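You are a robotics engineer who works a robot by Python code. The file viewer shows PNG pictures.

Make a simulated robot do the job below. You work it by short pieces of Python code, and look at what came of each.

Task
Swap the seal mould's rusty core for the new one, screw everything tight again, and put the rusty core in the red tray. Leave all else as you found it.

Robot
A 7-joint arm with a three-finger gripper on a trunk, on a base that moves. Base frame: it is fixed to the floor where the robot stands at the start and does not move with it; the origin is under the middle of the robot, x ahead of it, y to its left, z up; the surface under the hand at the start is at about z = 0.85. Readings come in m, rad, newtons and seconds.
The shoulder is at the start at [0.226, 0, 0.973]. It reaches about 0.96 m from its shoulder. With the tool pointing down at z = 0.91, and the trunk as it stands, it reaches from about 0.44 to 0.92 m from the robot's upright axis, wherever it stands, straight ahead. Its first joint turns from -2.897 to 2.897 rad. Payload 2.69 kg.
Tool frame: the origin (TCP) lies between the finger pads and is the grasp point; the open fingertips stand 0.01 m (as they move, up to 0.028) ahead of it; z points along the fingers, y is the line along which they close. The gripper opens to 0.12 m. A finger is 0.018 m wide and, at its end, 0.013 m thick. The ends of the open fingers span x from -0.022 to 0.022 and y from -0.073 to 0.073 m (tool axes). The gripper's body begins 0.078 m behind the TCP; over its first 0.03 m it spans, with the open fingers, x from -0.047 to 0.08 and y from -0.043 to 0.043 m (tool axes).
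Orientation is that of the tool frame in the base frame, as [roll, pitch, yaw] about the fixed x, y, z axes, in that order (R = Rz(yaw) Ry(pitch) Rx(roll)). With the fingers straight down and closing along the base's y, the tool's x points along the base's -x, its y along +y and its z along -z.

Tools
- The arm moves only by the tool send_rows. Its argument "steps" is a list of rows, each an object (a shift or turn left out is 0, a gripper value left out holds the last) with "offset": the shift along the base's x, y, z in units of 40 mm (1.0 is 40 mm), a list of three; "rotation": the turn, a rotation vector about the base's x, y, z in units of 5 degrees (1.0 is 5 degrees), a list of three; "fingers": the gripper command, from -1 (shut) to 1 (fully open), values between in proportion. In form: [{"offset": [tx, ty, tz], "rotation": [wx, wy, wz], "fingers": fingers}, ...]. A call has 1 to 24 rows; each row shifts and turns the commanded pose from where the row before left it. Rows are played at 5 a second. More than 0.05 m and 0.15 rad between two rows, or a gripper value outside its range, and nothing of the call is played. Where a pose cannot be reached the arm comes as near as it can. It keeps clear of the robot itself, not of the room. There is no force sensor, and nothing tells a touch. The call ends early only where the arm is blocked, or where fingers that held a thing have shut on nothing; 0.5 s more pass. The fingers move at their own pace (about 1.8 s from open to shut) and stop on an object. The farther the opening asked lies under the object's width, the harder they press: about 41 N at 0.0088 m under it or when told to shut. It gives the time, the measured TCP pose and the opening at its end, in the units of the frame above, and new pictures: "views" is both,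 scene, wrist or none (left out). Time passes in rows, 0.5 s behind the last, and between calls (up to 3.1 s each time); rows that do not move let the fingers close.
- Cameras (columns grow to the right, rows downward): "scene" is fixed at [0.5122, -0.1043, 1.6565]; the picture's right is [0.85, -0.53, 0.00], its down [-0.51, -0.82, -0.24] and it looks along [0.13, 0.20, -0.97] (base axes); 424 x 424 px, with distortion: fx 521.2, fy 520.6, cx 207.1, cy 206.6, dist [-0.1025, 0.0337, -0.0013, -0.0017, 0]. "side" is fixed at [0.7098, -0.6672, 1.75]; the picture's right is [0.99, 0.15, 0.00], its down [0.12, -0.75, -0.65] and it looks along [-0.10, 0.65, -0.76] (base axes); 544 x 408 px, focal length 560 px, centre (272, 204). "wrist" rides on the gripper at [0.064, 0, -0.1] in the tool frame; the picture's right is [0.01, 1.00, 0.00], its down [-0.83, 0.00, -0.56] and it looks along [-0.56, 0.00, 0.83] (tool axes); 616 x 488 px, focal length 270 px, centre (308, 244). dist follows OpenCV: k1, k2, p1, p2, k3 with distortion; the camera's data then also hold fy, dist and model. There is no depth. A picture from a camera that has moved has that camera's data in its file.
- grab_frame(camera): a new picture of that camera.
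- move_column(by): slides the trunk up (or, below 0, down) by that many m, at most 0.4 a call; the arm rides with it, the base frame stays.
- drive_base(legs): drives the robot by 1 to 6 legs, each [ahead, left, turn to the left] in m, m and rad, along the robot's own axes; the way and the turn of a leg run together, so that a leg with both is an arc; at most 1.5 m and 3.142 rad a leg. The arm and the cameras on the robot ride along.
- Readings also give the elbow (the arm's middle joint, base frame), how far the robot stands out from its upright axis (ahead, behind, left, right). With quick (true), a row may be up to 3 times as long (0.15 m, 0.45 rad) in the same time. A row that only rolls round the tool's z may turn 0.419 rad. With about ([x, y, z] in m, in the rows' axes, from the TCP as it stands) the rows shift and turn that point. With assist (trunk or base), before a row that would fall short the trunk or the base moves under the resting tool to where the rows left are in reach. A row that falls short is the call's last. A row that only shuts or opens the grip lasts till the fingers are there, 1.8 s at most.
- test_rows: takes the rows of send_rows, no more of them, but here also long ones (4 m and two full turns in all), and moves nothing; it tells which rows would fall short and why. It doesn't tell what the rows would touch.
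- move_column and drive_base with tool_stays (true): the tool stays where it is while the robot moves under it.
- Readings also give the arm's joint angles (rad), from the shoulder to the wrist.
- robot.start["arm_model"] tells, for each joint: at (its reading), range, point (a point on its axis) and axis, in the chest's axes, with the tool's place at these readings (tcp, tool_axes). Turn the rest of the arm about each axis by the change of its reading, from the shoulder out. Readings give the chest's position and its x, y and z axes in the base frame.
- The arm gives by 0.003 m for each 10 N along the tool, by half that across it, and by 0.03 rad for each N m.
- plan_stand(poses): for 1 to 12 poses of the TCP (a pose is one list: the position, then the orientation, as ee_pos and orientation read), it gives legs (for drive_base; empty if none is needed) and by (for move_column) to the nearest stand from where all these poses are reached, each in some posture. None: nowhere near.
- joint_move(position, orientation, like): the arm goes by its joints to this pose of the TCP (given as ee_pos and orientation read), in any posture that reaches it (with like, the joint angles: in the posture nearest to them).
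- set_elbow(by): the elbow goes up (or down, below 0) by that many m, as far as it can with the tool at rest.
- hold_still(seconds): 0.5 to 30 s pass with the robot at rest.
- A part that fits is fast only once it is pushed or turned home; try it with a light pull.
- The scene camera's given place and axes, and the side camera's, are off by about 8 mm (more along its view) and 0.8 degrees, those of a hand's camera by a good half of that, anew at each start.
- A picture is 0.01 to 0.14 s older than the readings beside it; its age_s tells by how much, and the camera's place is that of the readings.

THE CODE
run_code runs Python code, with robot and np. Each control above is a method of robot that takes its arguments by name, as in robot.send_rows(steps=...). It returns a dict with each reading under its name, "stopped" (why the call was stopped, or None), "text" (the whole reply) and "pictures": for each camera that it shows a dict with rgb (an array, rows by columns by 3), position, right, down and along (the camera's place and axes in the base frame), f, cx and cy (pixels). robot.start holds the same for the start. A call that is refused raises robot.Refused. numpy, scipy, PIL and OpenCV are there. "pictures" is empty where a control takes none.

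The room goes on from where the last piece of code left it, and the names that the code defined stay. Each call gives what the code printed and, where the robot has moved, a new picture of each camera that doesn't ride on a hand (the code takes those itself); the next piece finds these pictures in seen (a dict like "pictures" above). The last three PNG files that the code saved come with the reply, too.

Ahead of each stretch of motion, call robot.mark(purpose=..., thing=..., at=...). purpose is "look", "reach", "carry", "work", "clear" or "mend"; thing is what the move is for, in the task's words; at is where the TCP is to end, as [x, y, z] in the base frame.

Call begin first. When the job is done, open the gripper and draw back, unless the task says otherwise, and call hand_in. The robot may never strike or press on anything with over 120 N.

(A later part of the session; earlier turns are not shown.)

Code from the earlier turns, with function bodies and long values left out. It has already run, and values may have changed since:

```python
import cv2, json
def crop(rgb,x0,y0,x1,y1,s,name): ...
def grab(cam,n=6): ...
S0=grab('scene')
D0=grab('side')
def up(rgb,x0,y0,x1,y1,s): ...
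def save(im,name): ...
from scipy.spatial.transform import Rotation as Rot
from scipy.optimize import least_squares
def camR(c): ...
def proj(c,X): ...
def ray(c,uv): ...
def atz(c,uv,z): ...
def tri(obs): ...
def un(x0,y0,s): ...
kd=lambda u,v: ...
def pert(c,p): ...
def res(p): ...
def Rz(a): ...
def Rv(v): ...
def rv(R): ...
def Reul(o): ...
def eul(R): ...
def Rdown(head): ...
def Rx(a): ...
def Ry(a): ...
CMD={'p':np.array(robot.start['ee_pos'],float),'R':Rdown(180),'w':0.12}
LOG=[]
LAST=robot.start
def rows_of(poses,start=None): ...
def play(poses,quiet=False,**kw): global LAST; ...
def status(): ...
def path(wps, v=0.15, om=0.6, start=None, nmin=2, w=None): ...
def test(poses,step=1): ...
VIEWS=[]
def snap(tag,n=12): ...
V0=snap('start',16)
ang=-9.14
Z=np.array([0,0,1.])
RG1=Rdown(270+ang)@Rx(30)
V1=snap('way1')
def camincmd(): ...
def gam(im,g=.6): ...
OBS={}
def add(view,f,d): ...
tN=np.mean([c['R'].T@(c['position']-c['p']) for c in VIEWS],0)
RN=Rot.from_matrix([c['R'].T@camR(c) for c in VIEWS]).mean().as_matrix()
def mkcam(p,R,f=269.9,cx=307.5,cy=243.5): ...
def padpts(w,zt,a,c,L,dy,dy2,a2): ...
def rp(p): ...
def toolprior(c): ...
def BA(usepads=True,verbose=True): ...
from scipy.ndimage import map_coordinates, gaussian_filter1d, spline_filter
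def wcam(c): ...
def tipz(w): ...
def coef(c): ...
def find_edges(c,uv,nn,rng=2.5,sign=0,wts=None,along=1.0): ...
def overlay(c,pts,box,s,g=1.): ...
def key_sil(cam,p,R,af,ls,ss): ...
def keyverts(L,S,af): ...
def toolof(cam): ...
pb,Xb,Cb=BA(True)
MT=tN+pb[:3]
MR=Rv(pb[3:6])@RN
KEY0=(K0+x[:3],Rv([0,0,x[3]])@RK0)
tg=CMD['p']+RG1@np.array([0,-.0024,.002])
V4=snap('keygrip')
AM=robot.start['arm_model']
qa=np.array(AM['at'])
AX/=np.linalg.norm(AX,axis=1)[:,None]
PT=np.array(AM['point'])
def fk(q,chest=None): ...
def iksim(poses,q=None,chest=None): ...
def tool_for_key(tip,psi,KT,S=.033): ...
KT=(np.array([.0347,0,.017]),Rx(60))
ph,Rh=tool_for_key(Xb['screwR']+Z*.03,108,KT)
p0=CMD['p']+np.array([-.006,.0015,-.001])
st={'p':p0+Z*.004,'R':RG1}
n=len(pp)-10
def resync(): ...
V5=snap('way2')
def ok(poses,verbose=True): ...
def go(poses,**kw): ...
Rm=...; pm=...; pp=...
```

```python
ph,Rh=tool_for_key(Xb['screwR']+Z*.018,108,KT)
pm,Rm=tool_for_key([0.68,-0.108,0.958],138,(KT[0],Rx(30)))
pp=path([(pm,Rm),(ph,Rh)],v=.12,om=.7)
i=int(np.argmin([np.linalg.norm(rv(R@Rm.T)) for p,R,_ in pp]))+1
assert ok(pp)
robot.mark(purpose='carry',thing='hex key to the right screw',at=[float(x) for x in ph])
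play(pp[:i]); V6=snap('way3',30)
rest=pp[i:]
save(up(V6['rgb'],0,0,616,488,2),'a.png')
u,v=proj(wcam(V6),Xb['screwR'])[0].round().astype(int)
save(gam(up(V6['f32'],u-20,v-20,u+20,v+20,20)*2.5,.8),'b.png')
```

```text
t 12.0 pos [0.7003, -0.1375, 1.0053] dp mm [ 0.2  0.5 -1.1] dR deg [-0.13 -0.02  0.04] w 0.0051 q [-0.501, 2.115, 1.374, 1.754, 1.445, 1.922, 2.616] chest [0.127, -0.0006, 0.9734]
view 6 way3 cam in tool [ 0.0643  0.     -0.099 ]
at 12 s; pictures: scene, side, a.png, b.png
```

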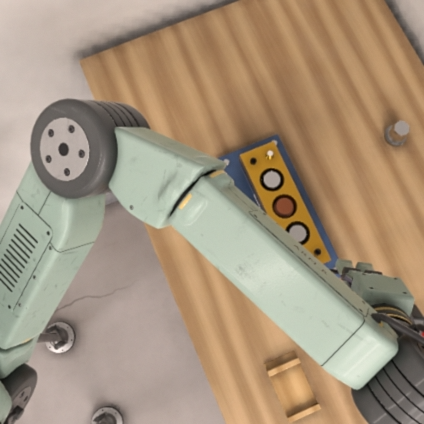

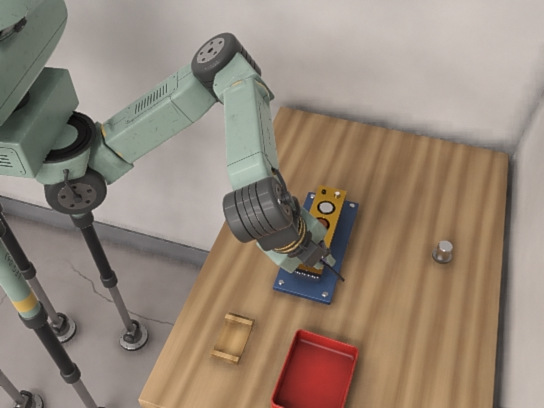

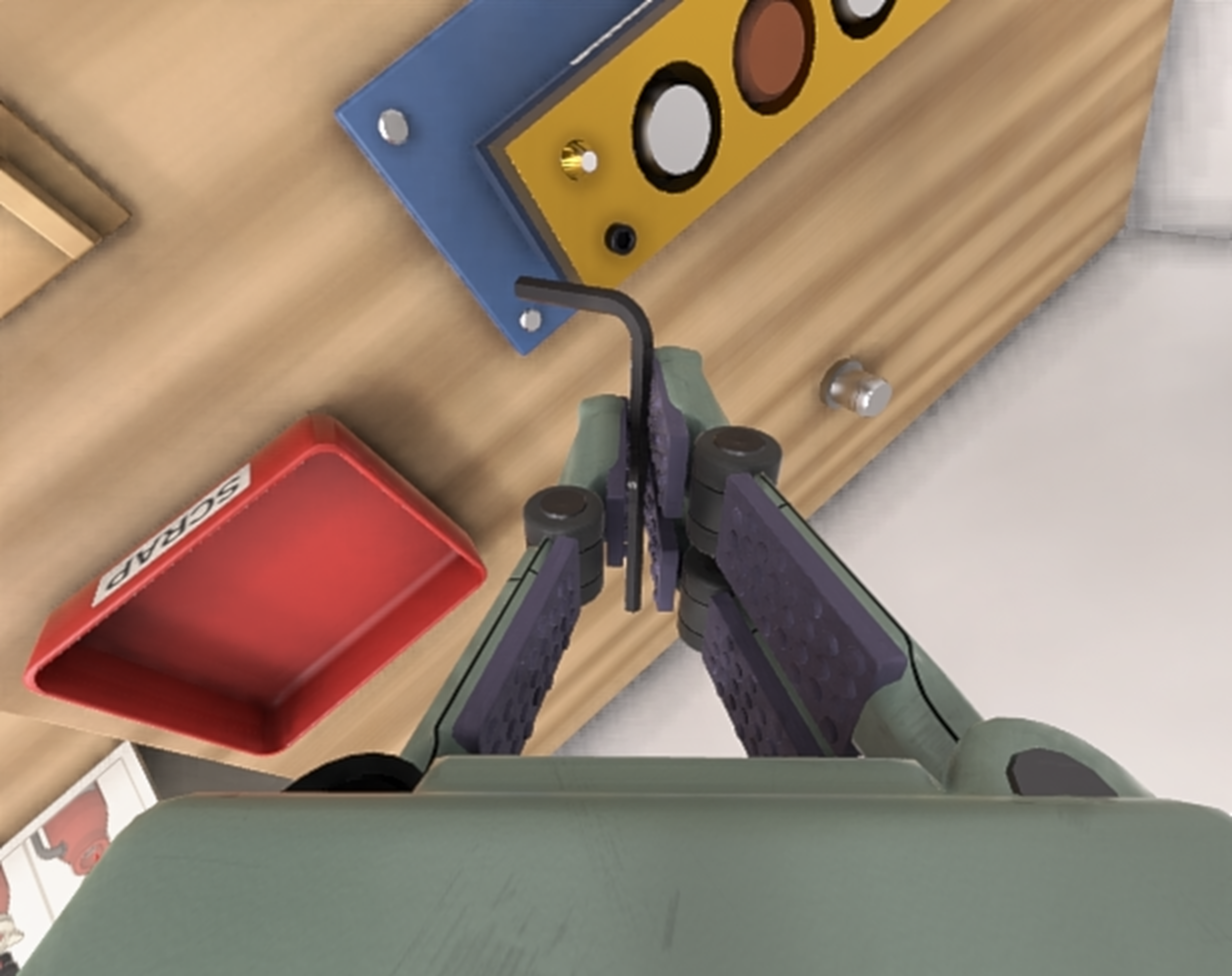

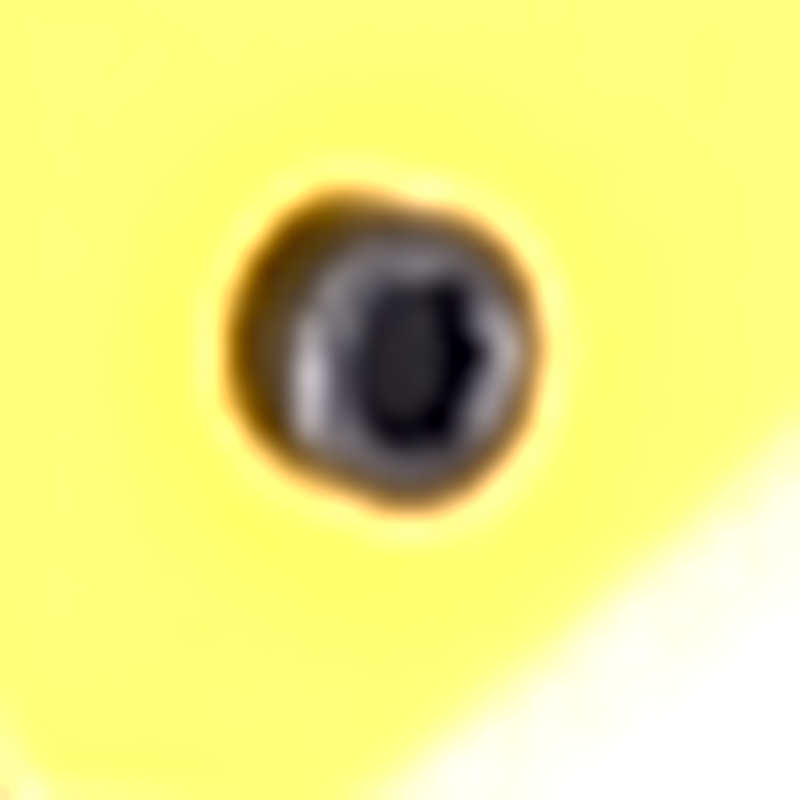

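```python
def gripmask(c):
    if 'mask' in c: return c['mask']
    m=np.zeros((488,616),np.uint8); m[372:]=1; m[355:,465:]=1
    cam=mkcam(MT,MR); w=c['w']; zt=tipz(w)
    for xc,s in((0,-1),(.013,1),(-.013,1)):
        ring=lambda y0,y1,z:[(xc+a,s*y,z) for a in(-.0105,.0105) for y in (y0,y1)]
        A=ring(w/2-.0005,w/2+.014,zt+.001);B=ring(w/2,w/2+.024,zt-.041);C=ring(w/2,w/2+.024,zt-.058);D=ring(.015,.04,-.075)
        for P in (A+B+C,B+C+D): cv2.fillConvexPoly(m,cv2.convexHull(proj(cam,np.array(P)).round().astype(np.int32)),1)
    if c.get('KT') is not None:
        k=c['KT']; q=proj(cam,k[0]+np.array([[-.093,0,0],[-.006,0,0],[0,0,.006],[0,0,.033]])@k[1].T).round().astype(np.int32)
        cv2.polylines(m,[q],False,1,13)
    c['mask']=cv2.dilate(m,np.ones((5,5),np.uint8)); return c['mask']
for c in (V4,V5,V6): c['KT']=KT
# mould frame: origin in the middle of the brass top, x away from the robot, y to the left
G=dict(ox=.7017,oy=.0005,oz=.9156,yaw=np.radians(-9.1),hw=.028,hl=.0985,rr=.0168,pitch=.0446,tb=.0155,td=.027,bw=.055,bl=.1255,bz=.0575,sx=.0135,sy=.0808,sr=.0047,sh=.006,bias=0.)
def mframe(G): return np.array([G['ox'],G['oy'],G['oz']]),Rv([0,0,G['yaw']])
def seg(a,b,n): 
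    a=np.array(a,float);b=np.array(b,float); t=np.linspace(.05,.95,n)[:,None]; return a+(b-a)*t,np.tile((b-a)/np.linalg.norm(b-a),(n,1))
def circ(c,r,n):
    a=np.linspace(0,2*np.pi,n,endpoint=False); return np.array(c)+r*np.stack([np.cos(a),np.sin(a),0*a],1),np.stack([-np.sin(a),np.cos(a),0*a],1)
def rect(w,l,z,nl=20,nw=8):
    return [seg((w,-l,z),(w,l,z),nl),seg((w,l,z),(-w,l,z),nw),seg((-w,l,z),(-w,-l,z),nl),seg((-w,-l,z),(w,-l,z),nw)]
def model(G):
    it=[('top',s) for s in rect(G['hw'],G['hl'],0,40,14)]+[('ring',circ((0,k*G['pitch'],0),G['rr'],40)) for k in(-1,0,1)]
    it+=[('base',s) for s in rect(G['bw'],G['bl'],-G['bz'],30,14)]
    return np.vstack([s[0] for k,s in it]),np.vstack([s[1] for k,s in it]),np.concatenate([[k]*len(s[0]) for k,s in it])
def samp(c,uv): return np.stack([map_coordinates(c['f32'][...,k],[uv[:,1],uv[:,0]],order=1,mode='nearest') for k in range(3)],1)
def imnormal(cam,P,T):
    uv=proj(cam,P); tg=proj(cam,P+T*1e-4)-uv; tg/=np.linalg.norm(tg,axis=1)[:,None]; n=np.stack([-tg[:,1],tg[:,0]],1)
    o=proj(cam,P+np.cross(T,Z)*1e-4)-uv; n*=np.sign((n*o).sum(1))[:,None]; return uv,n
def visible(c,cam,P,uv):
    H,Wd=c['f32'].shape[:2]
    v=((P-cam['position'])@cam['along']>.03)&(uv[:,0]>5)&(uv[:,0]<Wd-6)&(uv[:,1]>5)&(uv[:,1]<H-6)
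    if 'w' in c: v&=gripmask(c)[np.clip(uv[:,1],0,487).astype(int),np.clip(uv[:,0],0,615).astype(int)]==0
    return v
def isyel(k): return (k[:,2]<.45*k[:,1])&(k[:,1]>.69*k[:,0])&(k[:,0]>70)
def isblue(k): return k[:,2]>1.35*k[:,0]
def mould_meas(c,cam,G,rng=2.5):
    o,R=mframe(G); P,T,K=model(G); P=o+P@R.T; T=T@R.T; uv,n=imnormal(cam,P,T); v=visible(c,cam,P,uv)
    uv=np.clip(uv,-50,700); Q,g=find_edges(c,uv,n,rng,along=.7); ins=samp(c,Q-n*2); out=samp(c,Q+n*2)
    far=((P-cam['position'])*np.cross(T,Z)).sum(1)>0
    good=v&(g>5)&(((K=='top')&isyel(ins)&~isyel(out))|((K=='ring')&isyel(out)&(samp(c,Q-n*1.2).max(1)<75))|((K=='base')&far&isblue(ins)&(out[:,0]>out[:,2]*1.2)&(out[:,2]>.5*out[:,1])))
    return Q,n,good
def mres(cam,G,M):
    o,R=mframe(G); P,T,K=model(G); Q,n,g=M
    return ((proj(cam,o+P[g]@R.T)-Q[g])*n[g]).sum(1)
def locate(c,G,sp=.001,sr=.002,verbose=True,meas=None,resf=None,rngs=(5,3,2)):
    meas=meas or mould_meas; resf=resf or mres
    p,R=toolprior(c); x=np.zeros(6)
    cam=lambda x:mkcam(p+x[:3]+Rv(x[3:])@R@MT,Rv(x[3:])@R@MR)
    for rng in rngs:
        M=meas(c,cam(x),G,rng)
        s=least_squares(lambda x:np.r_[resf(cam(x),G,M)/.4,x[:3]/sp,x[3:]/sr],x,loss='soft_l1',x_scale=.001); x=s.x
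    c['cam']=cam(x); c['tool']=(p+x[:3],Rv(x[3:])@R); c['M']=M
    if verbose: print(c['tag'],'n',M[2].sum(),'rms',np.round(np.std(resf(cam(x),G,M)),2),'dp',np.round(x[:3]*1e3,2),'dr',np.round(np.degrees(x[3:]),2),'tool-cmd',np.round((c['tool'][0]-c['cmd']['p'])*1e3,2),np.round(np.degrees(rv(c['tool'][1]@c['cmd']['R'].T)),2))
    return c['cam']
def edgeBA(vs,keys):
    global MT,MR,G
    for it in range(2):
        for v in vs: locate(VIEWS[v],G,verbose=False)
        pri=[toolprior(VIEWS[v]) for v in vs]; nk=len(keys)
        def un_(x):
            g=dict(G); g.update(zip(keys,x[15:15+nk])); return g
        def f(x):
            g=un_(x); r=[rp(x[:15])*.6]
            for j,v in enumerate(vs):
                d=x[15+nk+6*j:21+nk+6*j]; R=Rv(d[3:])@pri[j][1]; cam=mkcam(pri[j][0]+d[:3]+R@(tN+x[:3]),R@Rv(x[3:6])@RN)
                r+=[mres(cam,g,VIEWS[v]['M'])/.5,d[:3]/.0006,d[3:]/.0012]
            return np.concatenate(r)
        x0=np.r_[MT-tN,rv(MR@RN.T),pb[6:15],[G[k] for k in keys],np.zeros(6*len(vs))]
        s=least_squares(f,x0,loss='soft_l1',x_scale=.001); x=s.x; G=un_(x); MT=tN+x[:3]; MR=Rv(x[3:6])@RN
    print('mount',MT,np.degrees(x[3:6]),'pads',x[6:15]); print({k:round(float(G[k])*1e3,2) for k in keys})
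    for v in vs: locate(VIEWS[v],G)
edgeBA([0,1,5,6],['ox','oy','oz','yaw','hw','hl','rr','pitch','bw','bl','bz'])
def showm(c,box=(0,0,616,400),s=3):
    o,R=mframe(G); P,T,K=model(G); return overlay(c,[(proj(c['cam'],o+P@R.T)[c['M'][2]],(0,255,0))],box,s)
save(showm(V6,(150,0,490,190),5),'a.png'); save(showm(V5,(260,80,510,250),6),'b.png'); save(up(V6['rgb'],0,360,100,488,8),'c.png')
```

```text
mount [ 0.0667 -0.0058 -0.1044] [ 0.1398  0.3679 -0.118 ] pads [0.0098 0.0224 0.0282 0.0091 0.013  0.0463 0.0003 0.0019 0.0086]
{'ox': 700.36, 'oy': 0.69, 'oz': 917.0, 'yaw': -159.12, 'hw': 28.12, 'hl': 98.21, 'rr': 18.0, 'pitch': 44.08, 'bw': 54.74, 'bl': 124.76, 'bz': 56.95}
start n 160 rms 0.16 dp [ 0.09 -0.21 -0.09] dr [-0.01  0.01  0.03] tool-cmd [ 0.68  0.26 -0.32] [-0.04  0.02  0.03]
way1 n 182 rms 0.11 dp [-0.43  0.21  0.15] dr [ 0.01 -0.01 -0.01] tool-cmd [-0.09  0.78 -0.43] [ 0.14 -0.21  0.14]
way2 n 156 rms 0.13 dp [ 0.27  0.14 -0.37] dr [ 0.06  0.   -0.04] tool-cmd [-0.54  0.37 -0.64] [ 0.07  0.01 -0.12]
way3 n 143 rms 0.18 dp [ 0.01 -0.17  0.03] dr [ 0.03 -0.03  0.03] tool-cmd [ 0.18  1.21 -0.99] [-0.08 -0.06  0.13]
at 12 s; pictures: a.png, b.png, c.png
```

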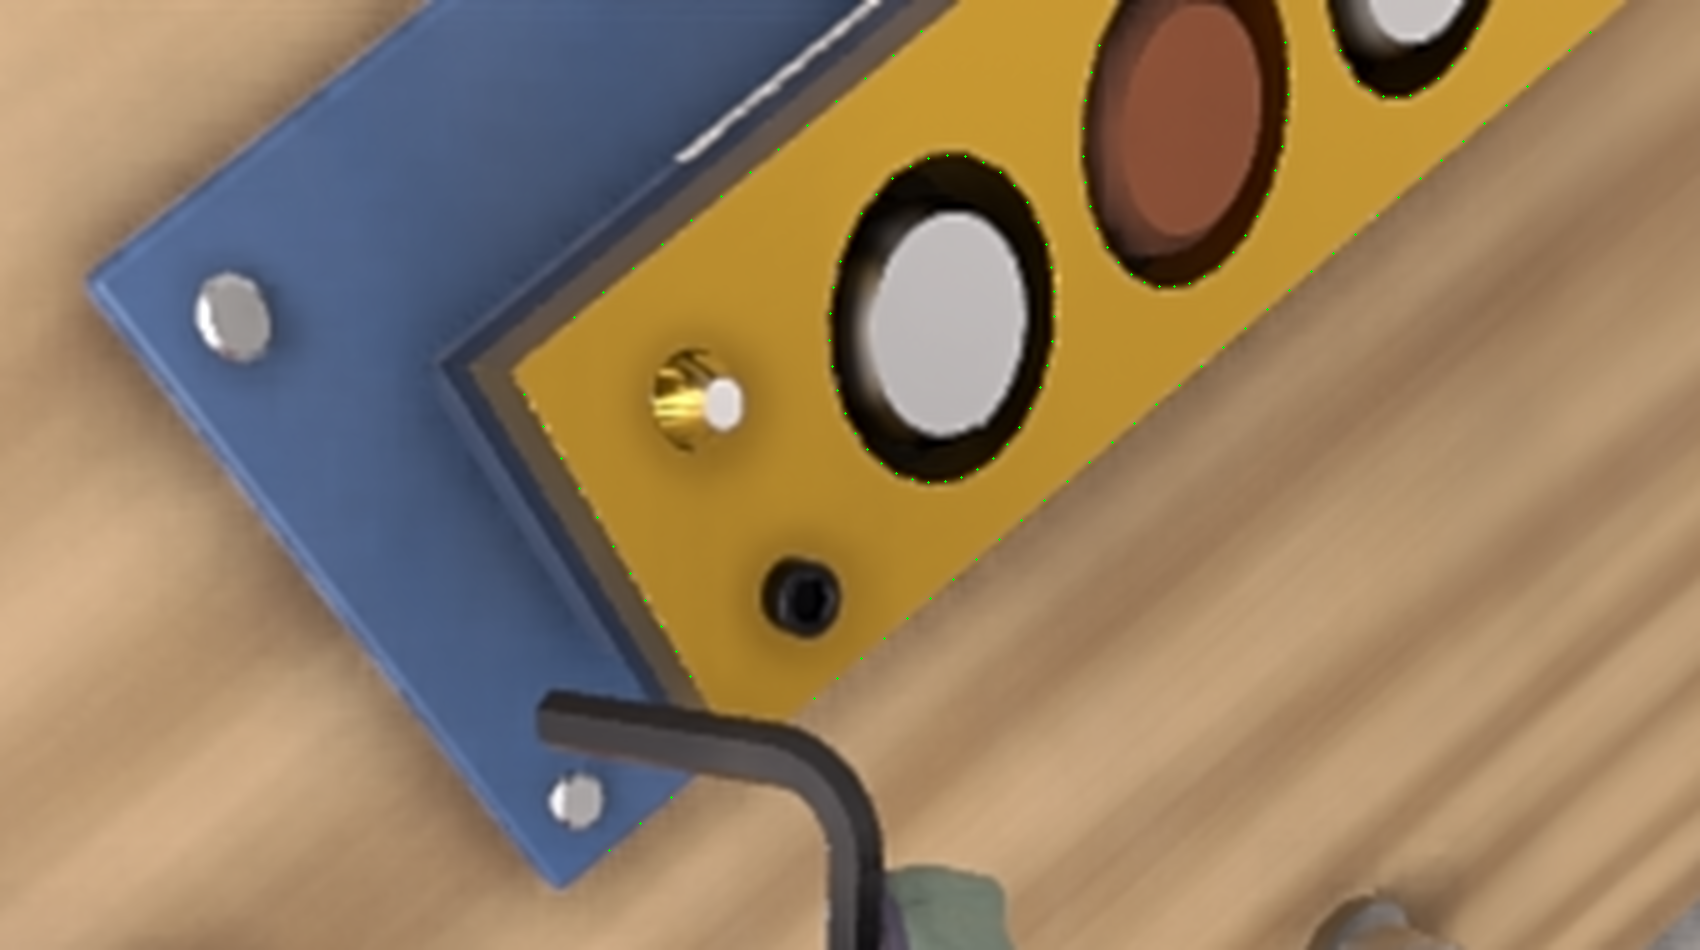

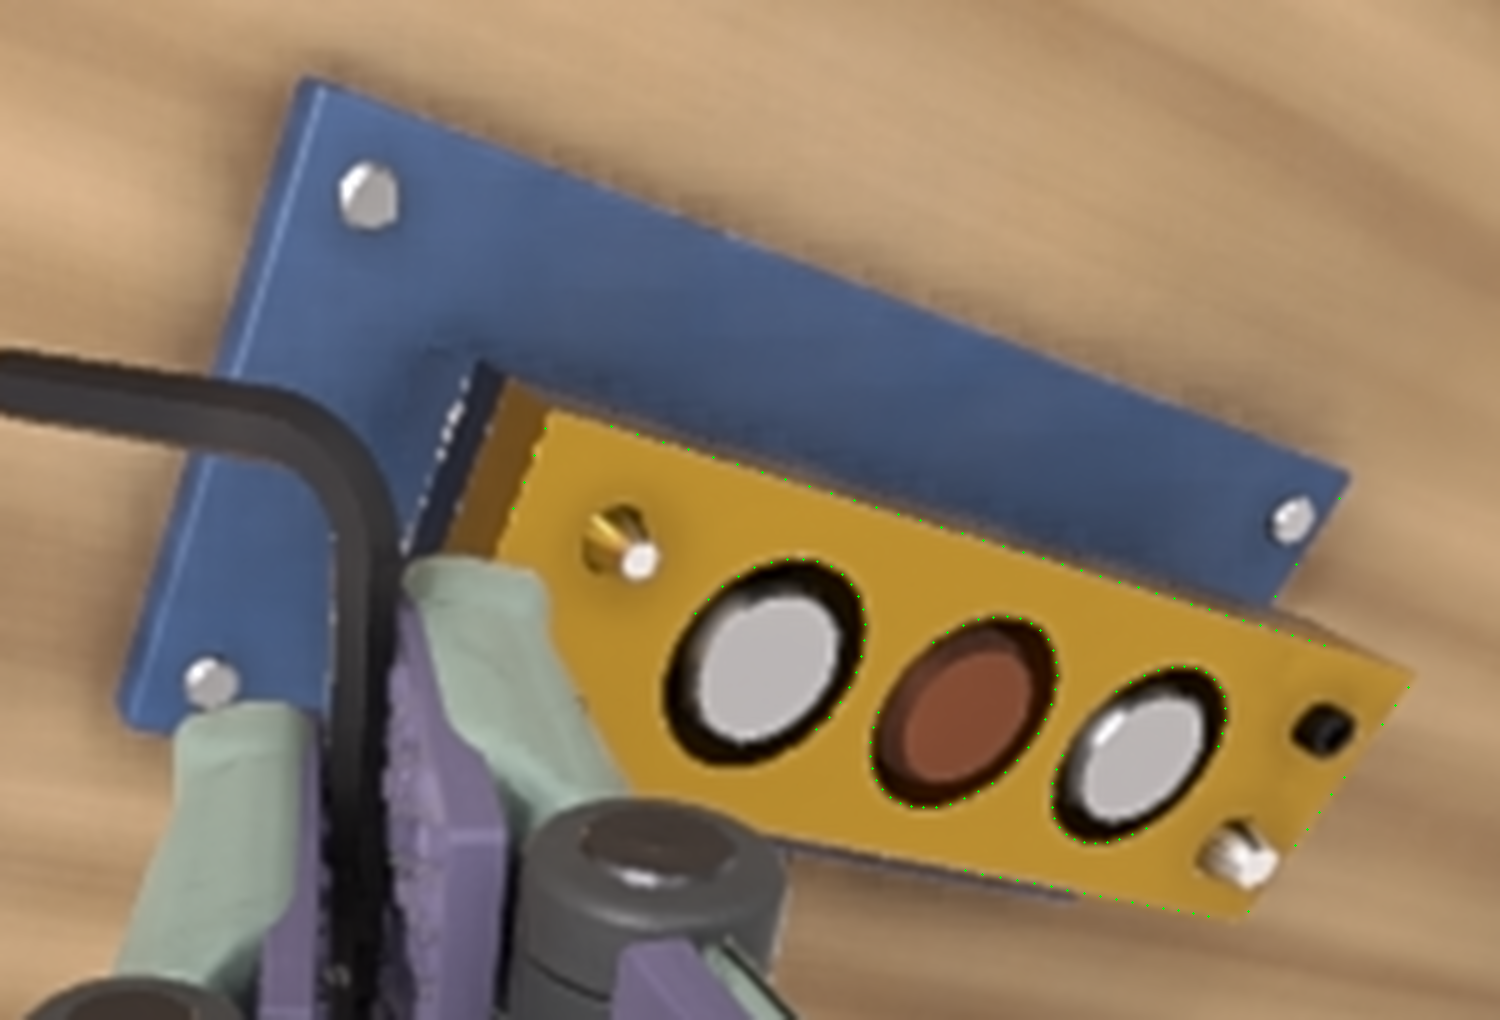

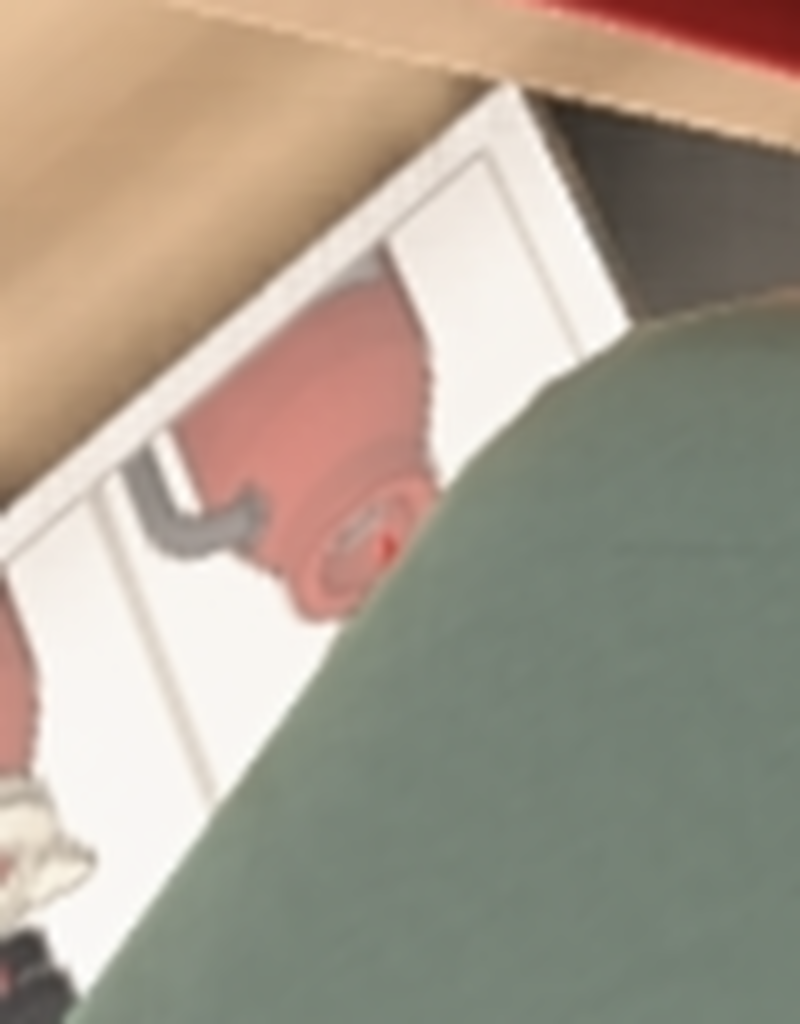

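```python
def m2w(p): o,R=mframe(G); return o+np.array(p,float)@R.T
def w2m(p): o,R=mframe(G); return (np.array(p)-o)@R
DIRS=np.stack([np.cos(np.linspace(0,2*np.pi,36,endpoint=False)),np.sin(np.linspace(0,2*np.pi,36,endpoint=False))],1)
def head_sil(cam,top,r,h,ch=.0005):
    P=np.vstack([circ(top,r-ch,90)[0],circ(top-Z*ch,r,90)[0],circ(top-Z*h,r,90)[0]]); q=proj(cam,P); return q[(q@DIRS.T).argmax(0)]
def fit_head(vs,top,r=.0047,h=.006,free=(0,1,2,3),onplate=True,chk=isyel):
    x=np.r_[top,r]; free=list(free)
    H=lambda x:(x[2]-G['oz']) if onplate else h
    for rng in(3,2,1.5):
        E=[]
        for c in vs:
            q=head_sil(c['cam'],x[:3],x[3],H(x)); Q,g=find_edges(c,q,DIRS,rng,1,along=.3)
            E.append((Q,(g>6)&chk(samp(c,Q+DIRS*2))&visible(c,c['cam'],np.tile(x[:3],(36,1)),Q)))
        def f(y):
            z=x.copy(); z[free]=y
            return np.concatenate([((head_sil(c['cam'],z[:3],z[3],H(z))-Q)*DIRS).sum(1)[g] for c,(Q,g) in zip(vs,E)])
        s=least_squares(f,x[free],loss='soft_l1',f_scale=.3,x_scale=.001); x[free]=s.x
    print('head',x,'mould mm',np.round(w2m(x[:3])*1e3,2),'n',len(s.fun),'rms',round(s.fun.std(),2)); return x
hR=fit_head([V0,V1,V6],m2w([.014,-.081,.006])); hL=fit_head([V0,V1,V5],m2w([-.014,.081,.006]))
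def rectify(c,ctr,half=.007,n=560,gain=None,ch=2):
    t=np.linspace(-half,half,n); XX,YY=np.meshgrid(t,-t); P=np.stack([XX.ravel(),YY.ravel(),0*XX.ravel()],1)+ctr
    uv=proj(c['cam'],P); im=np.stack([map_coordinates(s,[uv[:,1],uv[:,0]],order=3,prefilter=False,mode='nearest') for s in coef(c)],1).reshape(n,n,3)
    if gain: im=np.repeat(im[...,ch:ch+1],3,2)*gain
    return np.ascontiguousarray(np.clip(im,0,255).astype(np.uint8))
def hexang(c,ctr,rs=np.arange(.0022,.00361,.0002)):
    out=[]
    for r in rs:
        P=circ(ctr,r,120)[0]; uv=proj(c['cam'],P); v=map_coordinates(coef(c)[2],[uv[:,1],uv[:,0]],order=3,prefilter=False)
        z=-(v*np.exp(6j*np.linspace(0,2*np.pi,120,endpoint=False))).mean()*2; out.append((round(r*1e3,1),round(v.mean(),1),round(abs(z),1),round(np.degrees(np.angle(z))/6%60,1)))
    return np.array(out)
print(hexang(V6,hR[:3]))
save(np.hstack([rectify(V6,hR[:3],gain=4),rectify(V5,hL[:3],gain=4)]),'a.png')
def fit_key(c,KT,ls=None,ss=None,af=.00476,S=.033,prior=(.003,.0001,.002,.05,.03,.004),verbose=True):
    cam=mkcam(MT,MR); x=np.r_[np.zeros(6),af]
    ls=np.r_[np.arange(.009,.0125,.001),np.arange(.075,.090,.002)] if ls is None else ls; ss=np.arange(.011,.0315,.001) if ss is None else ss
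    pose=lambda x:(KT[0]+x[:3],Rv(x[3:6])@KT[1])
    def pts(x):
        p,R=pose(x); P,N=key_sil(cam,p,R,x[6],ls,ss); kvx=proj(cam,p+keyverts(.092,S,x[6])@R.T); PP=[];NN=[]
        for h,inner in((kvx[:6],[-.088,0,0]),(kvx[6:],[0,0,S-.004])):
            d=h.mean(0)-proj(cam,p+R@inner)[0]; d/=np.linalg.norm(d)
            for i in range(6):
                a,b=h[i],h[(i+1)%6]; n=np.array([-(b-a)[1],(b-a)[0]]); n/=np.linalg.norm(n); m=(a+b)/2; n*=np.sign(n@(m-h.mean(0)))
                PP.append(m); NN.append(n*(n@d>.55))
        return np.vstack([P,PP]),np.vstack([N,NN])
    for rng in(5,3,2):
        P,N=pts(x); Q,g=find_edges(c,P,N,rng,1,along=.4); g=(g>4)&(np.linalg.norm(N,axis=1)>0); wt=np.r_[np.ones(len(P)-12),2*np.ones(12)]
        s=least_squares(lambda x:np.r_[(((pts(x)[0]-Q)*N).sum(1)*wt)[g]/.3,x[:6]/prior,(x[6]-af)/.0002],x,loss='soft_l1',x_scale=.001); x=s.x
    p,R=pose(x); c['KT']=(p,R); c.pop('mask',None); c['kpts']=pts(x)[0][g]
    if verbose: print('key',p,Rot.from_matrix(R).as_euler('xyz',degrees=True),'af',round(x[6]*1e3,2),'tip',p+R[:,2]*S,'n',g.sum(),'rms',round(s.fun[:-7].std()*.3,2),'sd',np.sqrt(np.diag(np.linalg.inv(s.jac.T@s.jac)))[:6])
    return p,R
KT=(np.array([.0347,0,.019]),Rx(60))
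for c in(V4,V5,V6): k=fit_key(c,KT)
save(overlay(V6,[(V6['kpts'],(255,0,0))],(245,125,345,315),7,.7),'b.png')
print('true key axes in V4 if still flat',Rot.from_matrix(toolprior(V4)[1].T@KEY0[1]).as_euler('xyz',degrees=True), toolprior(V4)[0]+toolprior(V4)[1]@V4['KT'][0])
```

```text
head [ 0.7015 -0.0806  0.9233  0.0046] mould mm [ 14.   -80.09   6.31] n 60 rms 0.16
head [0.6993 0.0821 0.923  0.0043] mould mm [-13.95  80.25   5.95] n 93 rms 0.1
[[ 2.2 18.5  1.6 50. ]
 [ 2.4 21.3  1.7 47.2]
 [ 2.6 23.9  1.6 45.3]
 [ 2.8 26.   1.2 44. ]
 [ 3.  27.3  0.7 44. ]
 [ 3.2 27.3  0.3 51. ]
 [ 3.4 26.5  0.4  0.8]
 [ 3.6 25.6  0.5  0.8]]
key [0.0352 0.0004 0.0159] [62.2898 -0.1762  0.3208] af 4.56 tip [ 0.0353 -0.0288  0.0312] n 70 rms 0.21 sd [0.0001 0.0001 0.0005 0.008  0.0053 0.0012]
key [0.0349 0.0004 0.0154] [61.999   0.3494  0.1851] af 4.78 tip [ 0.0351 -0.0288  0.0308] n 70 rms 0.26 sd [0.0001 0.0001 0.0005 0.0078 0.0052 0.0011]
key [0.0352 0.0001 0.0132] [60.1317  1.5089  0.0207] af 4.73 tip [ 0.0357 -0.0285  0.0296] n 70 rms 0.29 sd [0.0001 0.0001 0.0007 0.0086 0.0062 0.001 ]
true key axes in V4 if still flat [61.1886  0.1335 -0.4301] [ 0.5435 -0.2605  0.8669]
at 12 s; pictures: a.png, b.png
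```

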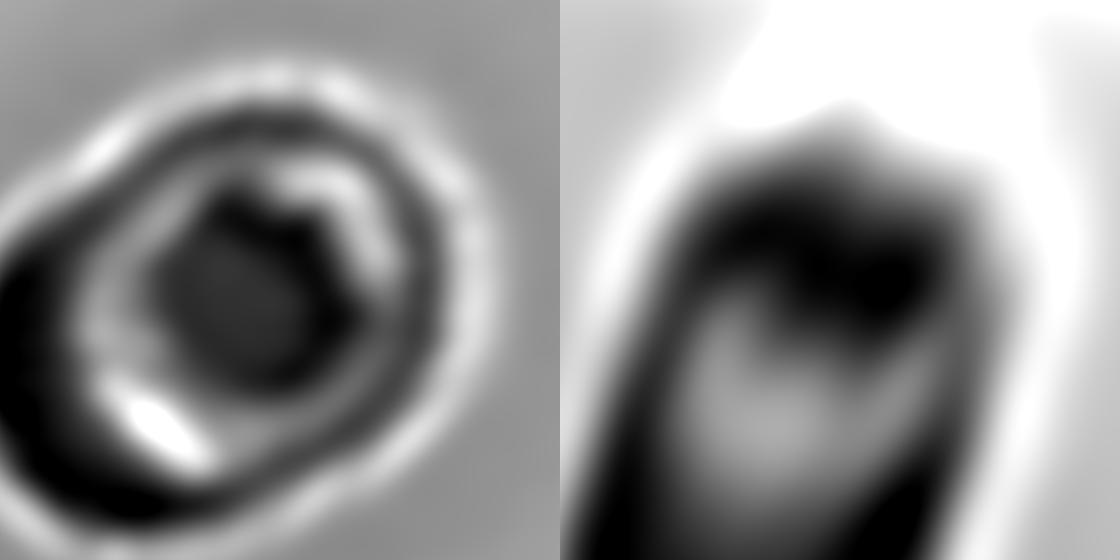

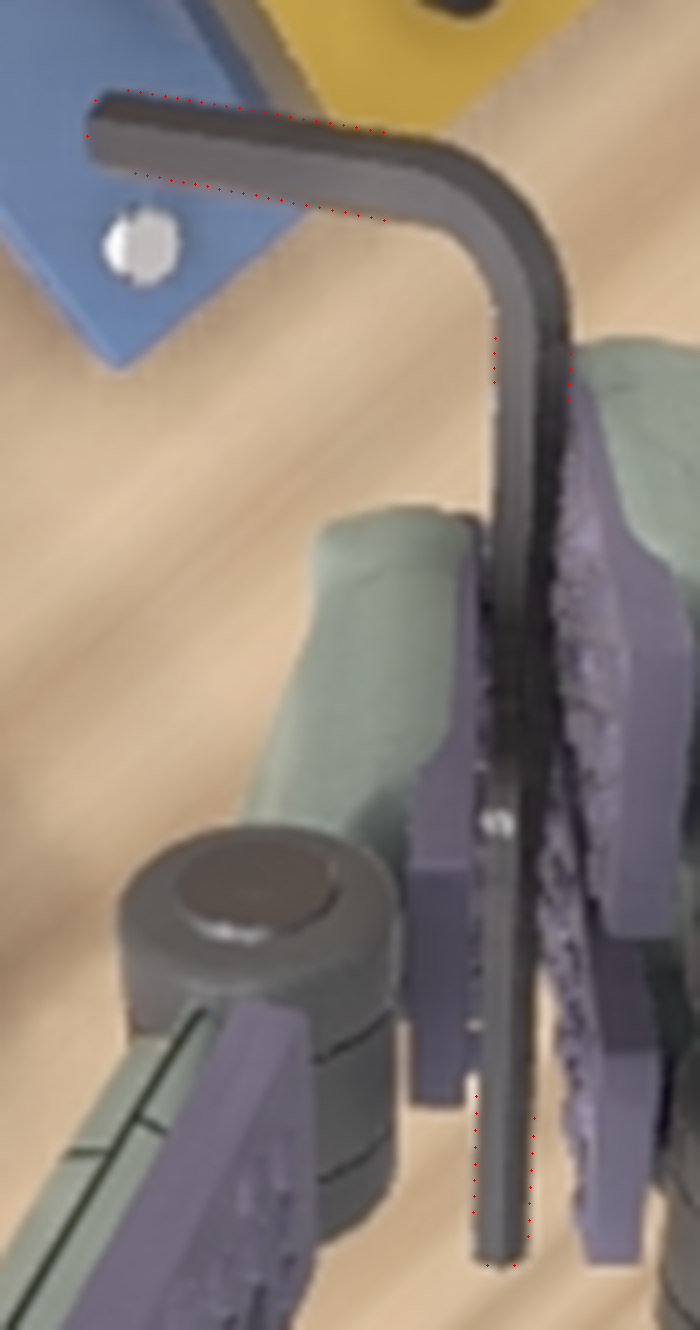

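```python
def cal_fixed(c,tag):
    x=np.r_[Cb[tag]['position']-c['position'],rv(camR(Cb[tag])@camR(c).T)]; x0=x.copy()
    ks_=[k for k in Xb if tag in OBS[k] and len(OBS[k])>=4 and ('rail' in k or 'key' in k)]
    for rng in(3,2,1.5):
        M=mould_meas(c,pert(c,x),G,rng)
        s=least_squares(lambda x:np.r_[mres(pert(c,x),G,M)/.3,(x-x0)[:3]/.004,(x-x0)[3:]/.006,((proj(pert(c,x),np.array([Xb[k] for k in ks_]))-[OBS[k][tag] for k in ks_])/1.).ravel()],x,loss='soft_l1',x_scale=.001); x=s.x
    print(tag,x,M[2].sum(),mres(pert(c,x),G,M).std()); q=pert(c,x); return {k:v for k,v in q.items() if k not in('rgb','f32','sp')}
CS=cal_fixed(S0,'S'); CD=cal_fixed(D0,'D'); S0['cam']=CS; D0['cam']=CD
def fixed():
    a=grab('scene',4); b=grab('side',4); a['cam']=CS; b['cam']=CD; return a,b
KT=(np.array([.0351,.0004,.0156]),Rot.from_euler('xyz',[61.6,.1,.15],degrees=True).as_matrix())
SR=m2w([.014,-.0801,.006]); SL=m2w([-.014,.0801,.006])
p,R=tool_for_key(SR+Z*.004,106,KT)
OFF=np.array([.0002,.0008,-.0009])
robot.mark(purpose='carry',thing='hex key to the right screw',at=[float(x) for x in p])
p1,R1=tool_for_key(SR+Z*.018+np.array([-.004,-.005,0]),110,(KT[0],Rx(55)))
go(path([(p1,R1),(p-OFF,R)],v=.06,om=.6))
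c=snap('hoverR',30); c['KT']=KT; locate(c,G); fit_key(c,KT)
def keyworld(c,KT=None):
    KT=KT or c['KT']; p,R=c['tool']; return p+R@KT[0],R@KT[1]
def report(c,scr,KT=None):
    p,R=keyworld(c,KT); tip=p+R[:,2]*.033
    print('tip-screw mm',np.round((tip-scr)*1e3,2),'psi',round(np.degrees(np.arctan2(R[1,0],R[0,0]))%360,1),'lean deg',np.round(np.degrees(R[:2,2]),2)); return tip-scr
def around(c,P,h,s,pts=(),g=.7):
    u,v=proj(c['cam'],P)[0].round().astype(int); H,Wd=c['f32'].shape[:2]; u=int(np.clip(u,h,Wd-h)); v=int(np.clip(v,h,H-h)); return overlay(c,pts,(u-h,v-h,u+h,v+h),s,g)
def keyline(k): return k[0]+np.array([[-t,0,0] for t in np.arange(.008,.0921,.004)]+[[0,0,t] for t in np.arange(.009,.0331,.004)])@k[1].T
def look3(c,scr,KT=None):
    k=keyworld(c,KT); a,b=fixed(); c['fixed']=(a,b)
    save(np.hstack([around(q,scr+Z*.015,35,10,[(proj(q['cam'],keyline(k)),(255,0,0)),(proj(q['cam'],circ(scr,.0044,12)[0]),(0,255,0))]) for q in(a,b)]),'b.png')
    save(np.hstack([around(c,scr,20,18,[(proj(c['cam'],k[0]+keyverts(.092,.033,.00476)@k[1].T),(255,0,0)),(proj(c['cam'],circ(scr,.0044,24)[0]),(0,255,0))],.5),around(c,scr+Z*.015,120,3)]),'a.png')
report(c,SR,KT); report(c,SR); look3(c,SR,KT); print(hexang(c,SR)); save(rectify(c,SR,gain=4),'c.png')
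```

```text
S [-0.0008  0.0014 -0.0079  0.0109  0.0044 -0.0059] 263 0.1526513559481378
D [ 0.0001 -0.0037 -0.0057 -0.0008 -0.0016 -0.0014] 229 0.21397926140525003
t 14.1 pos [0.6968, -0.1184, 0.9678] dp mm [-0.8  0.6 -0.3] dR deg [ 0.01 -0.02 -0.04] w 0.0051 q [-0.709, 2.04, 1.401, 2.354, 2.122, 1.759, 2.782] chest [0.127, -0.0006, 0.973]
view 7 hoverR cam in tool [ 0.064   0.0003 -0.0994]
hoverR n 84 rms 0.35 dp [-0.11 -0.63 -1.13] dr [ 0.28 -0.    0.01] tool-cmd [-0.7   0.48 -0.93] [0.33 0.03 0.01]
key [0.035  0.0003 0.0147] [61.3509  0.7113  0.1517] af 4.73 tip [ 0.0353 -0.0287  0.0305] n 69 rms 0.18 sd [0.0001 0.0001 0.0005 0.0077 0.0049 0.001 ]
tip-screw mm [-0.93 -0.09  4.18] psi 106.0 lean deg [-0.03  0.33]
tip-screw mm [-1.65 -0.22  4.52] psi 106.5 lean deg [0.13 0.68]
[[ 2.2 10.   0.9 12.9]
 [ 2.4 12.9  0.8 14.7]
 [ 2.6 17.2  0.9 18.3]
 [ 2.8 21.9  0.9 20.4]
 [ 3.  25.8  0.3 20. ]
 [ 3.2 27.7  1.  54.1]
 [ 3.4 27.5  2.3 53.7]
 [ 3.6 25.7  2.8 53.1]]
at 14 s; pictures: scene, side, b.png, a.png, c.png
```

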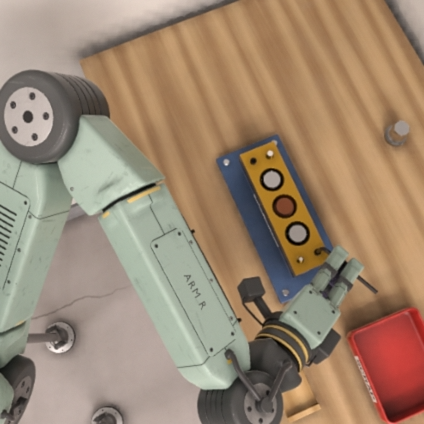

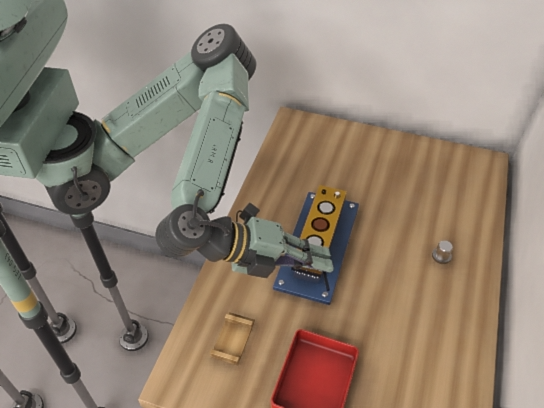

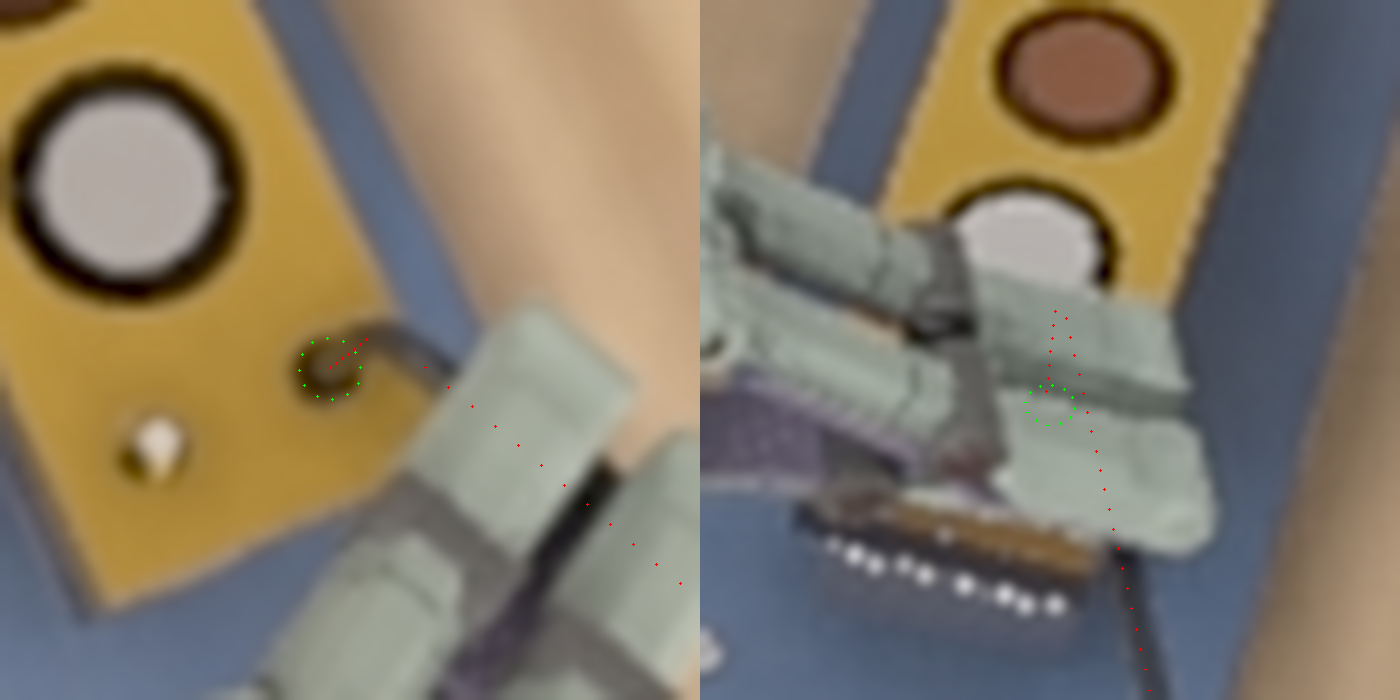

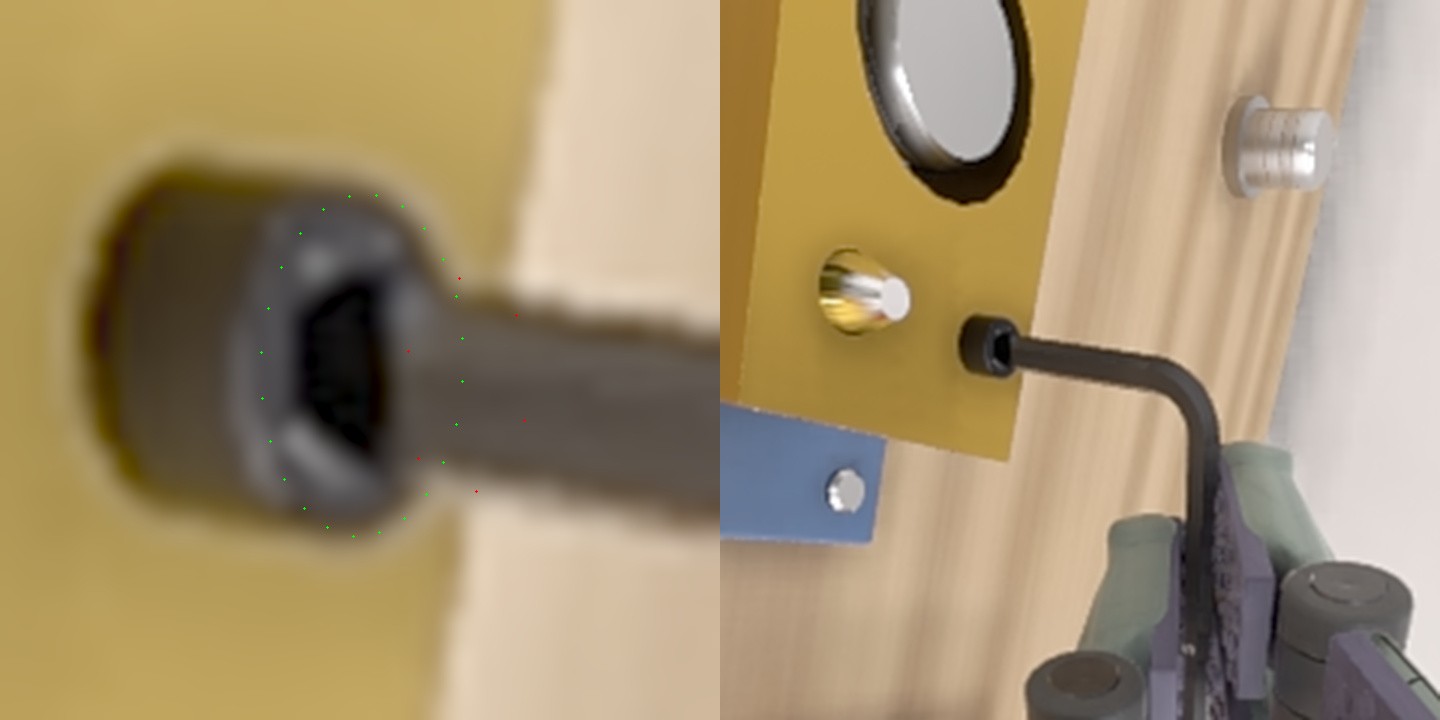

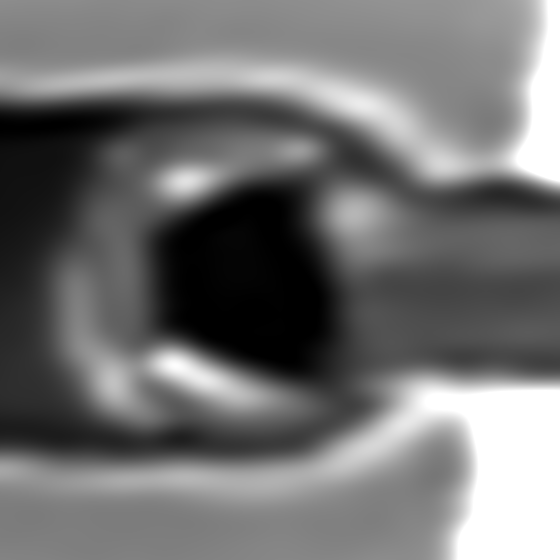

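```python
V7=c
save(showm(V7,(110,0,330,210),6),'a.png')
def raw(c,P,h=12,s=30,gain=3.5):
    u,v=proj(c['cam'],P)[0].round().astype(int); im=c['f32'][v-h:v+h,u-h:u+h]
    return cv2.resize(np.clip(im*gain,0,255).astype(np.uint8),None,fx=s,fy=s,interpolation=cv2.INTER_NEAREST)
save(np.hstack([raw(V6,SR),raw(V7,SR)]),'b.png')
print(np.round(mres(V7['cam'],G,V7['M']),1))
save(np.hstack([up(grab('wrist',1)['rgb'],220,120,280,170,12),up(V7['rgb'],220,120,280,170,12)]),'c.png')
```

```text
[ 0.4  0.1  0.3  0.1  0.2 -0.   0.3  0.   0.1  0.1 -0.1  0.1 -0.  -0.2 -0.1  0.  -0.   0.3  0.1  0.2  0.1  0.1 -0.1  0.2 -0.2 -0.   0.4  0.3  0.9  0.2  0.5
  0.4  0.3  0.3  0.4  0.4  0.4  0.3 -0.6 -0.1 -0.6 -0.2 -0.4 -0.3 -0.3 -0.3 -0.7 -0.2 -0.8 -0.4 -0.7 -0.3 -0.6 -0.4 -0.5 -0.1 -0.2  0.  -0.4 -0.  -0.8 -0.1
 -0.6 -0.1 -0.3 -0.2 -0.6 -0.1  0.2  0.3 -0.2 -0.   0.2 -0.6 -0.6 -0.2 -0.4  0.4 -0.3 -0.5 -0.1 -0.4 -0.2  0.5]
at 14 s; pictures: a.png, b.png, c.png
```

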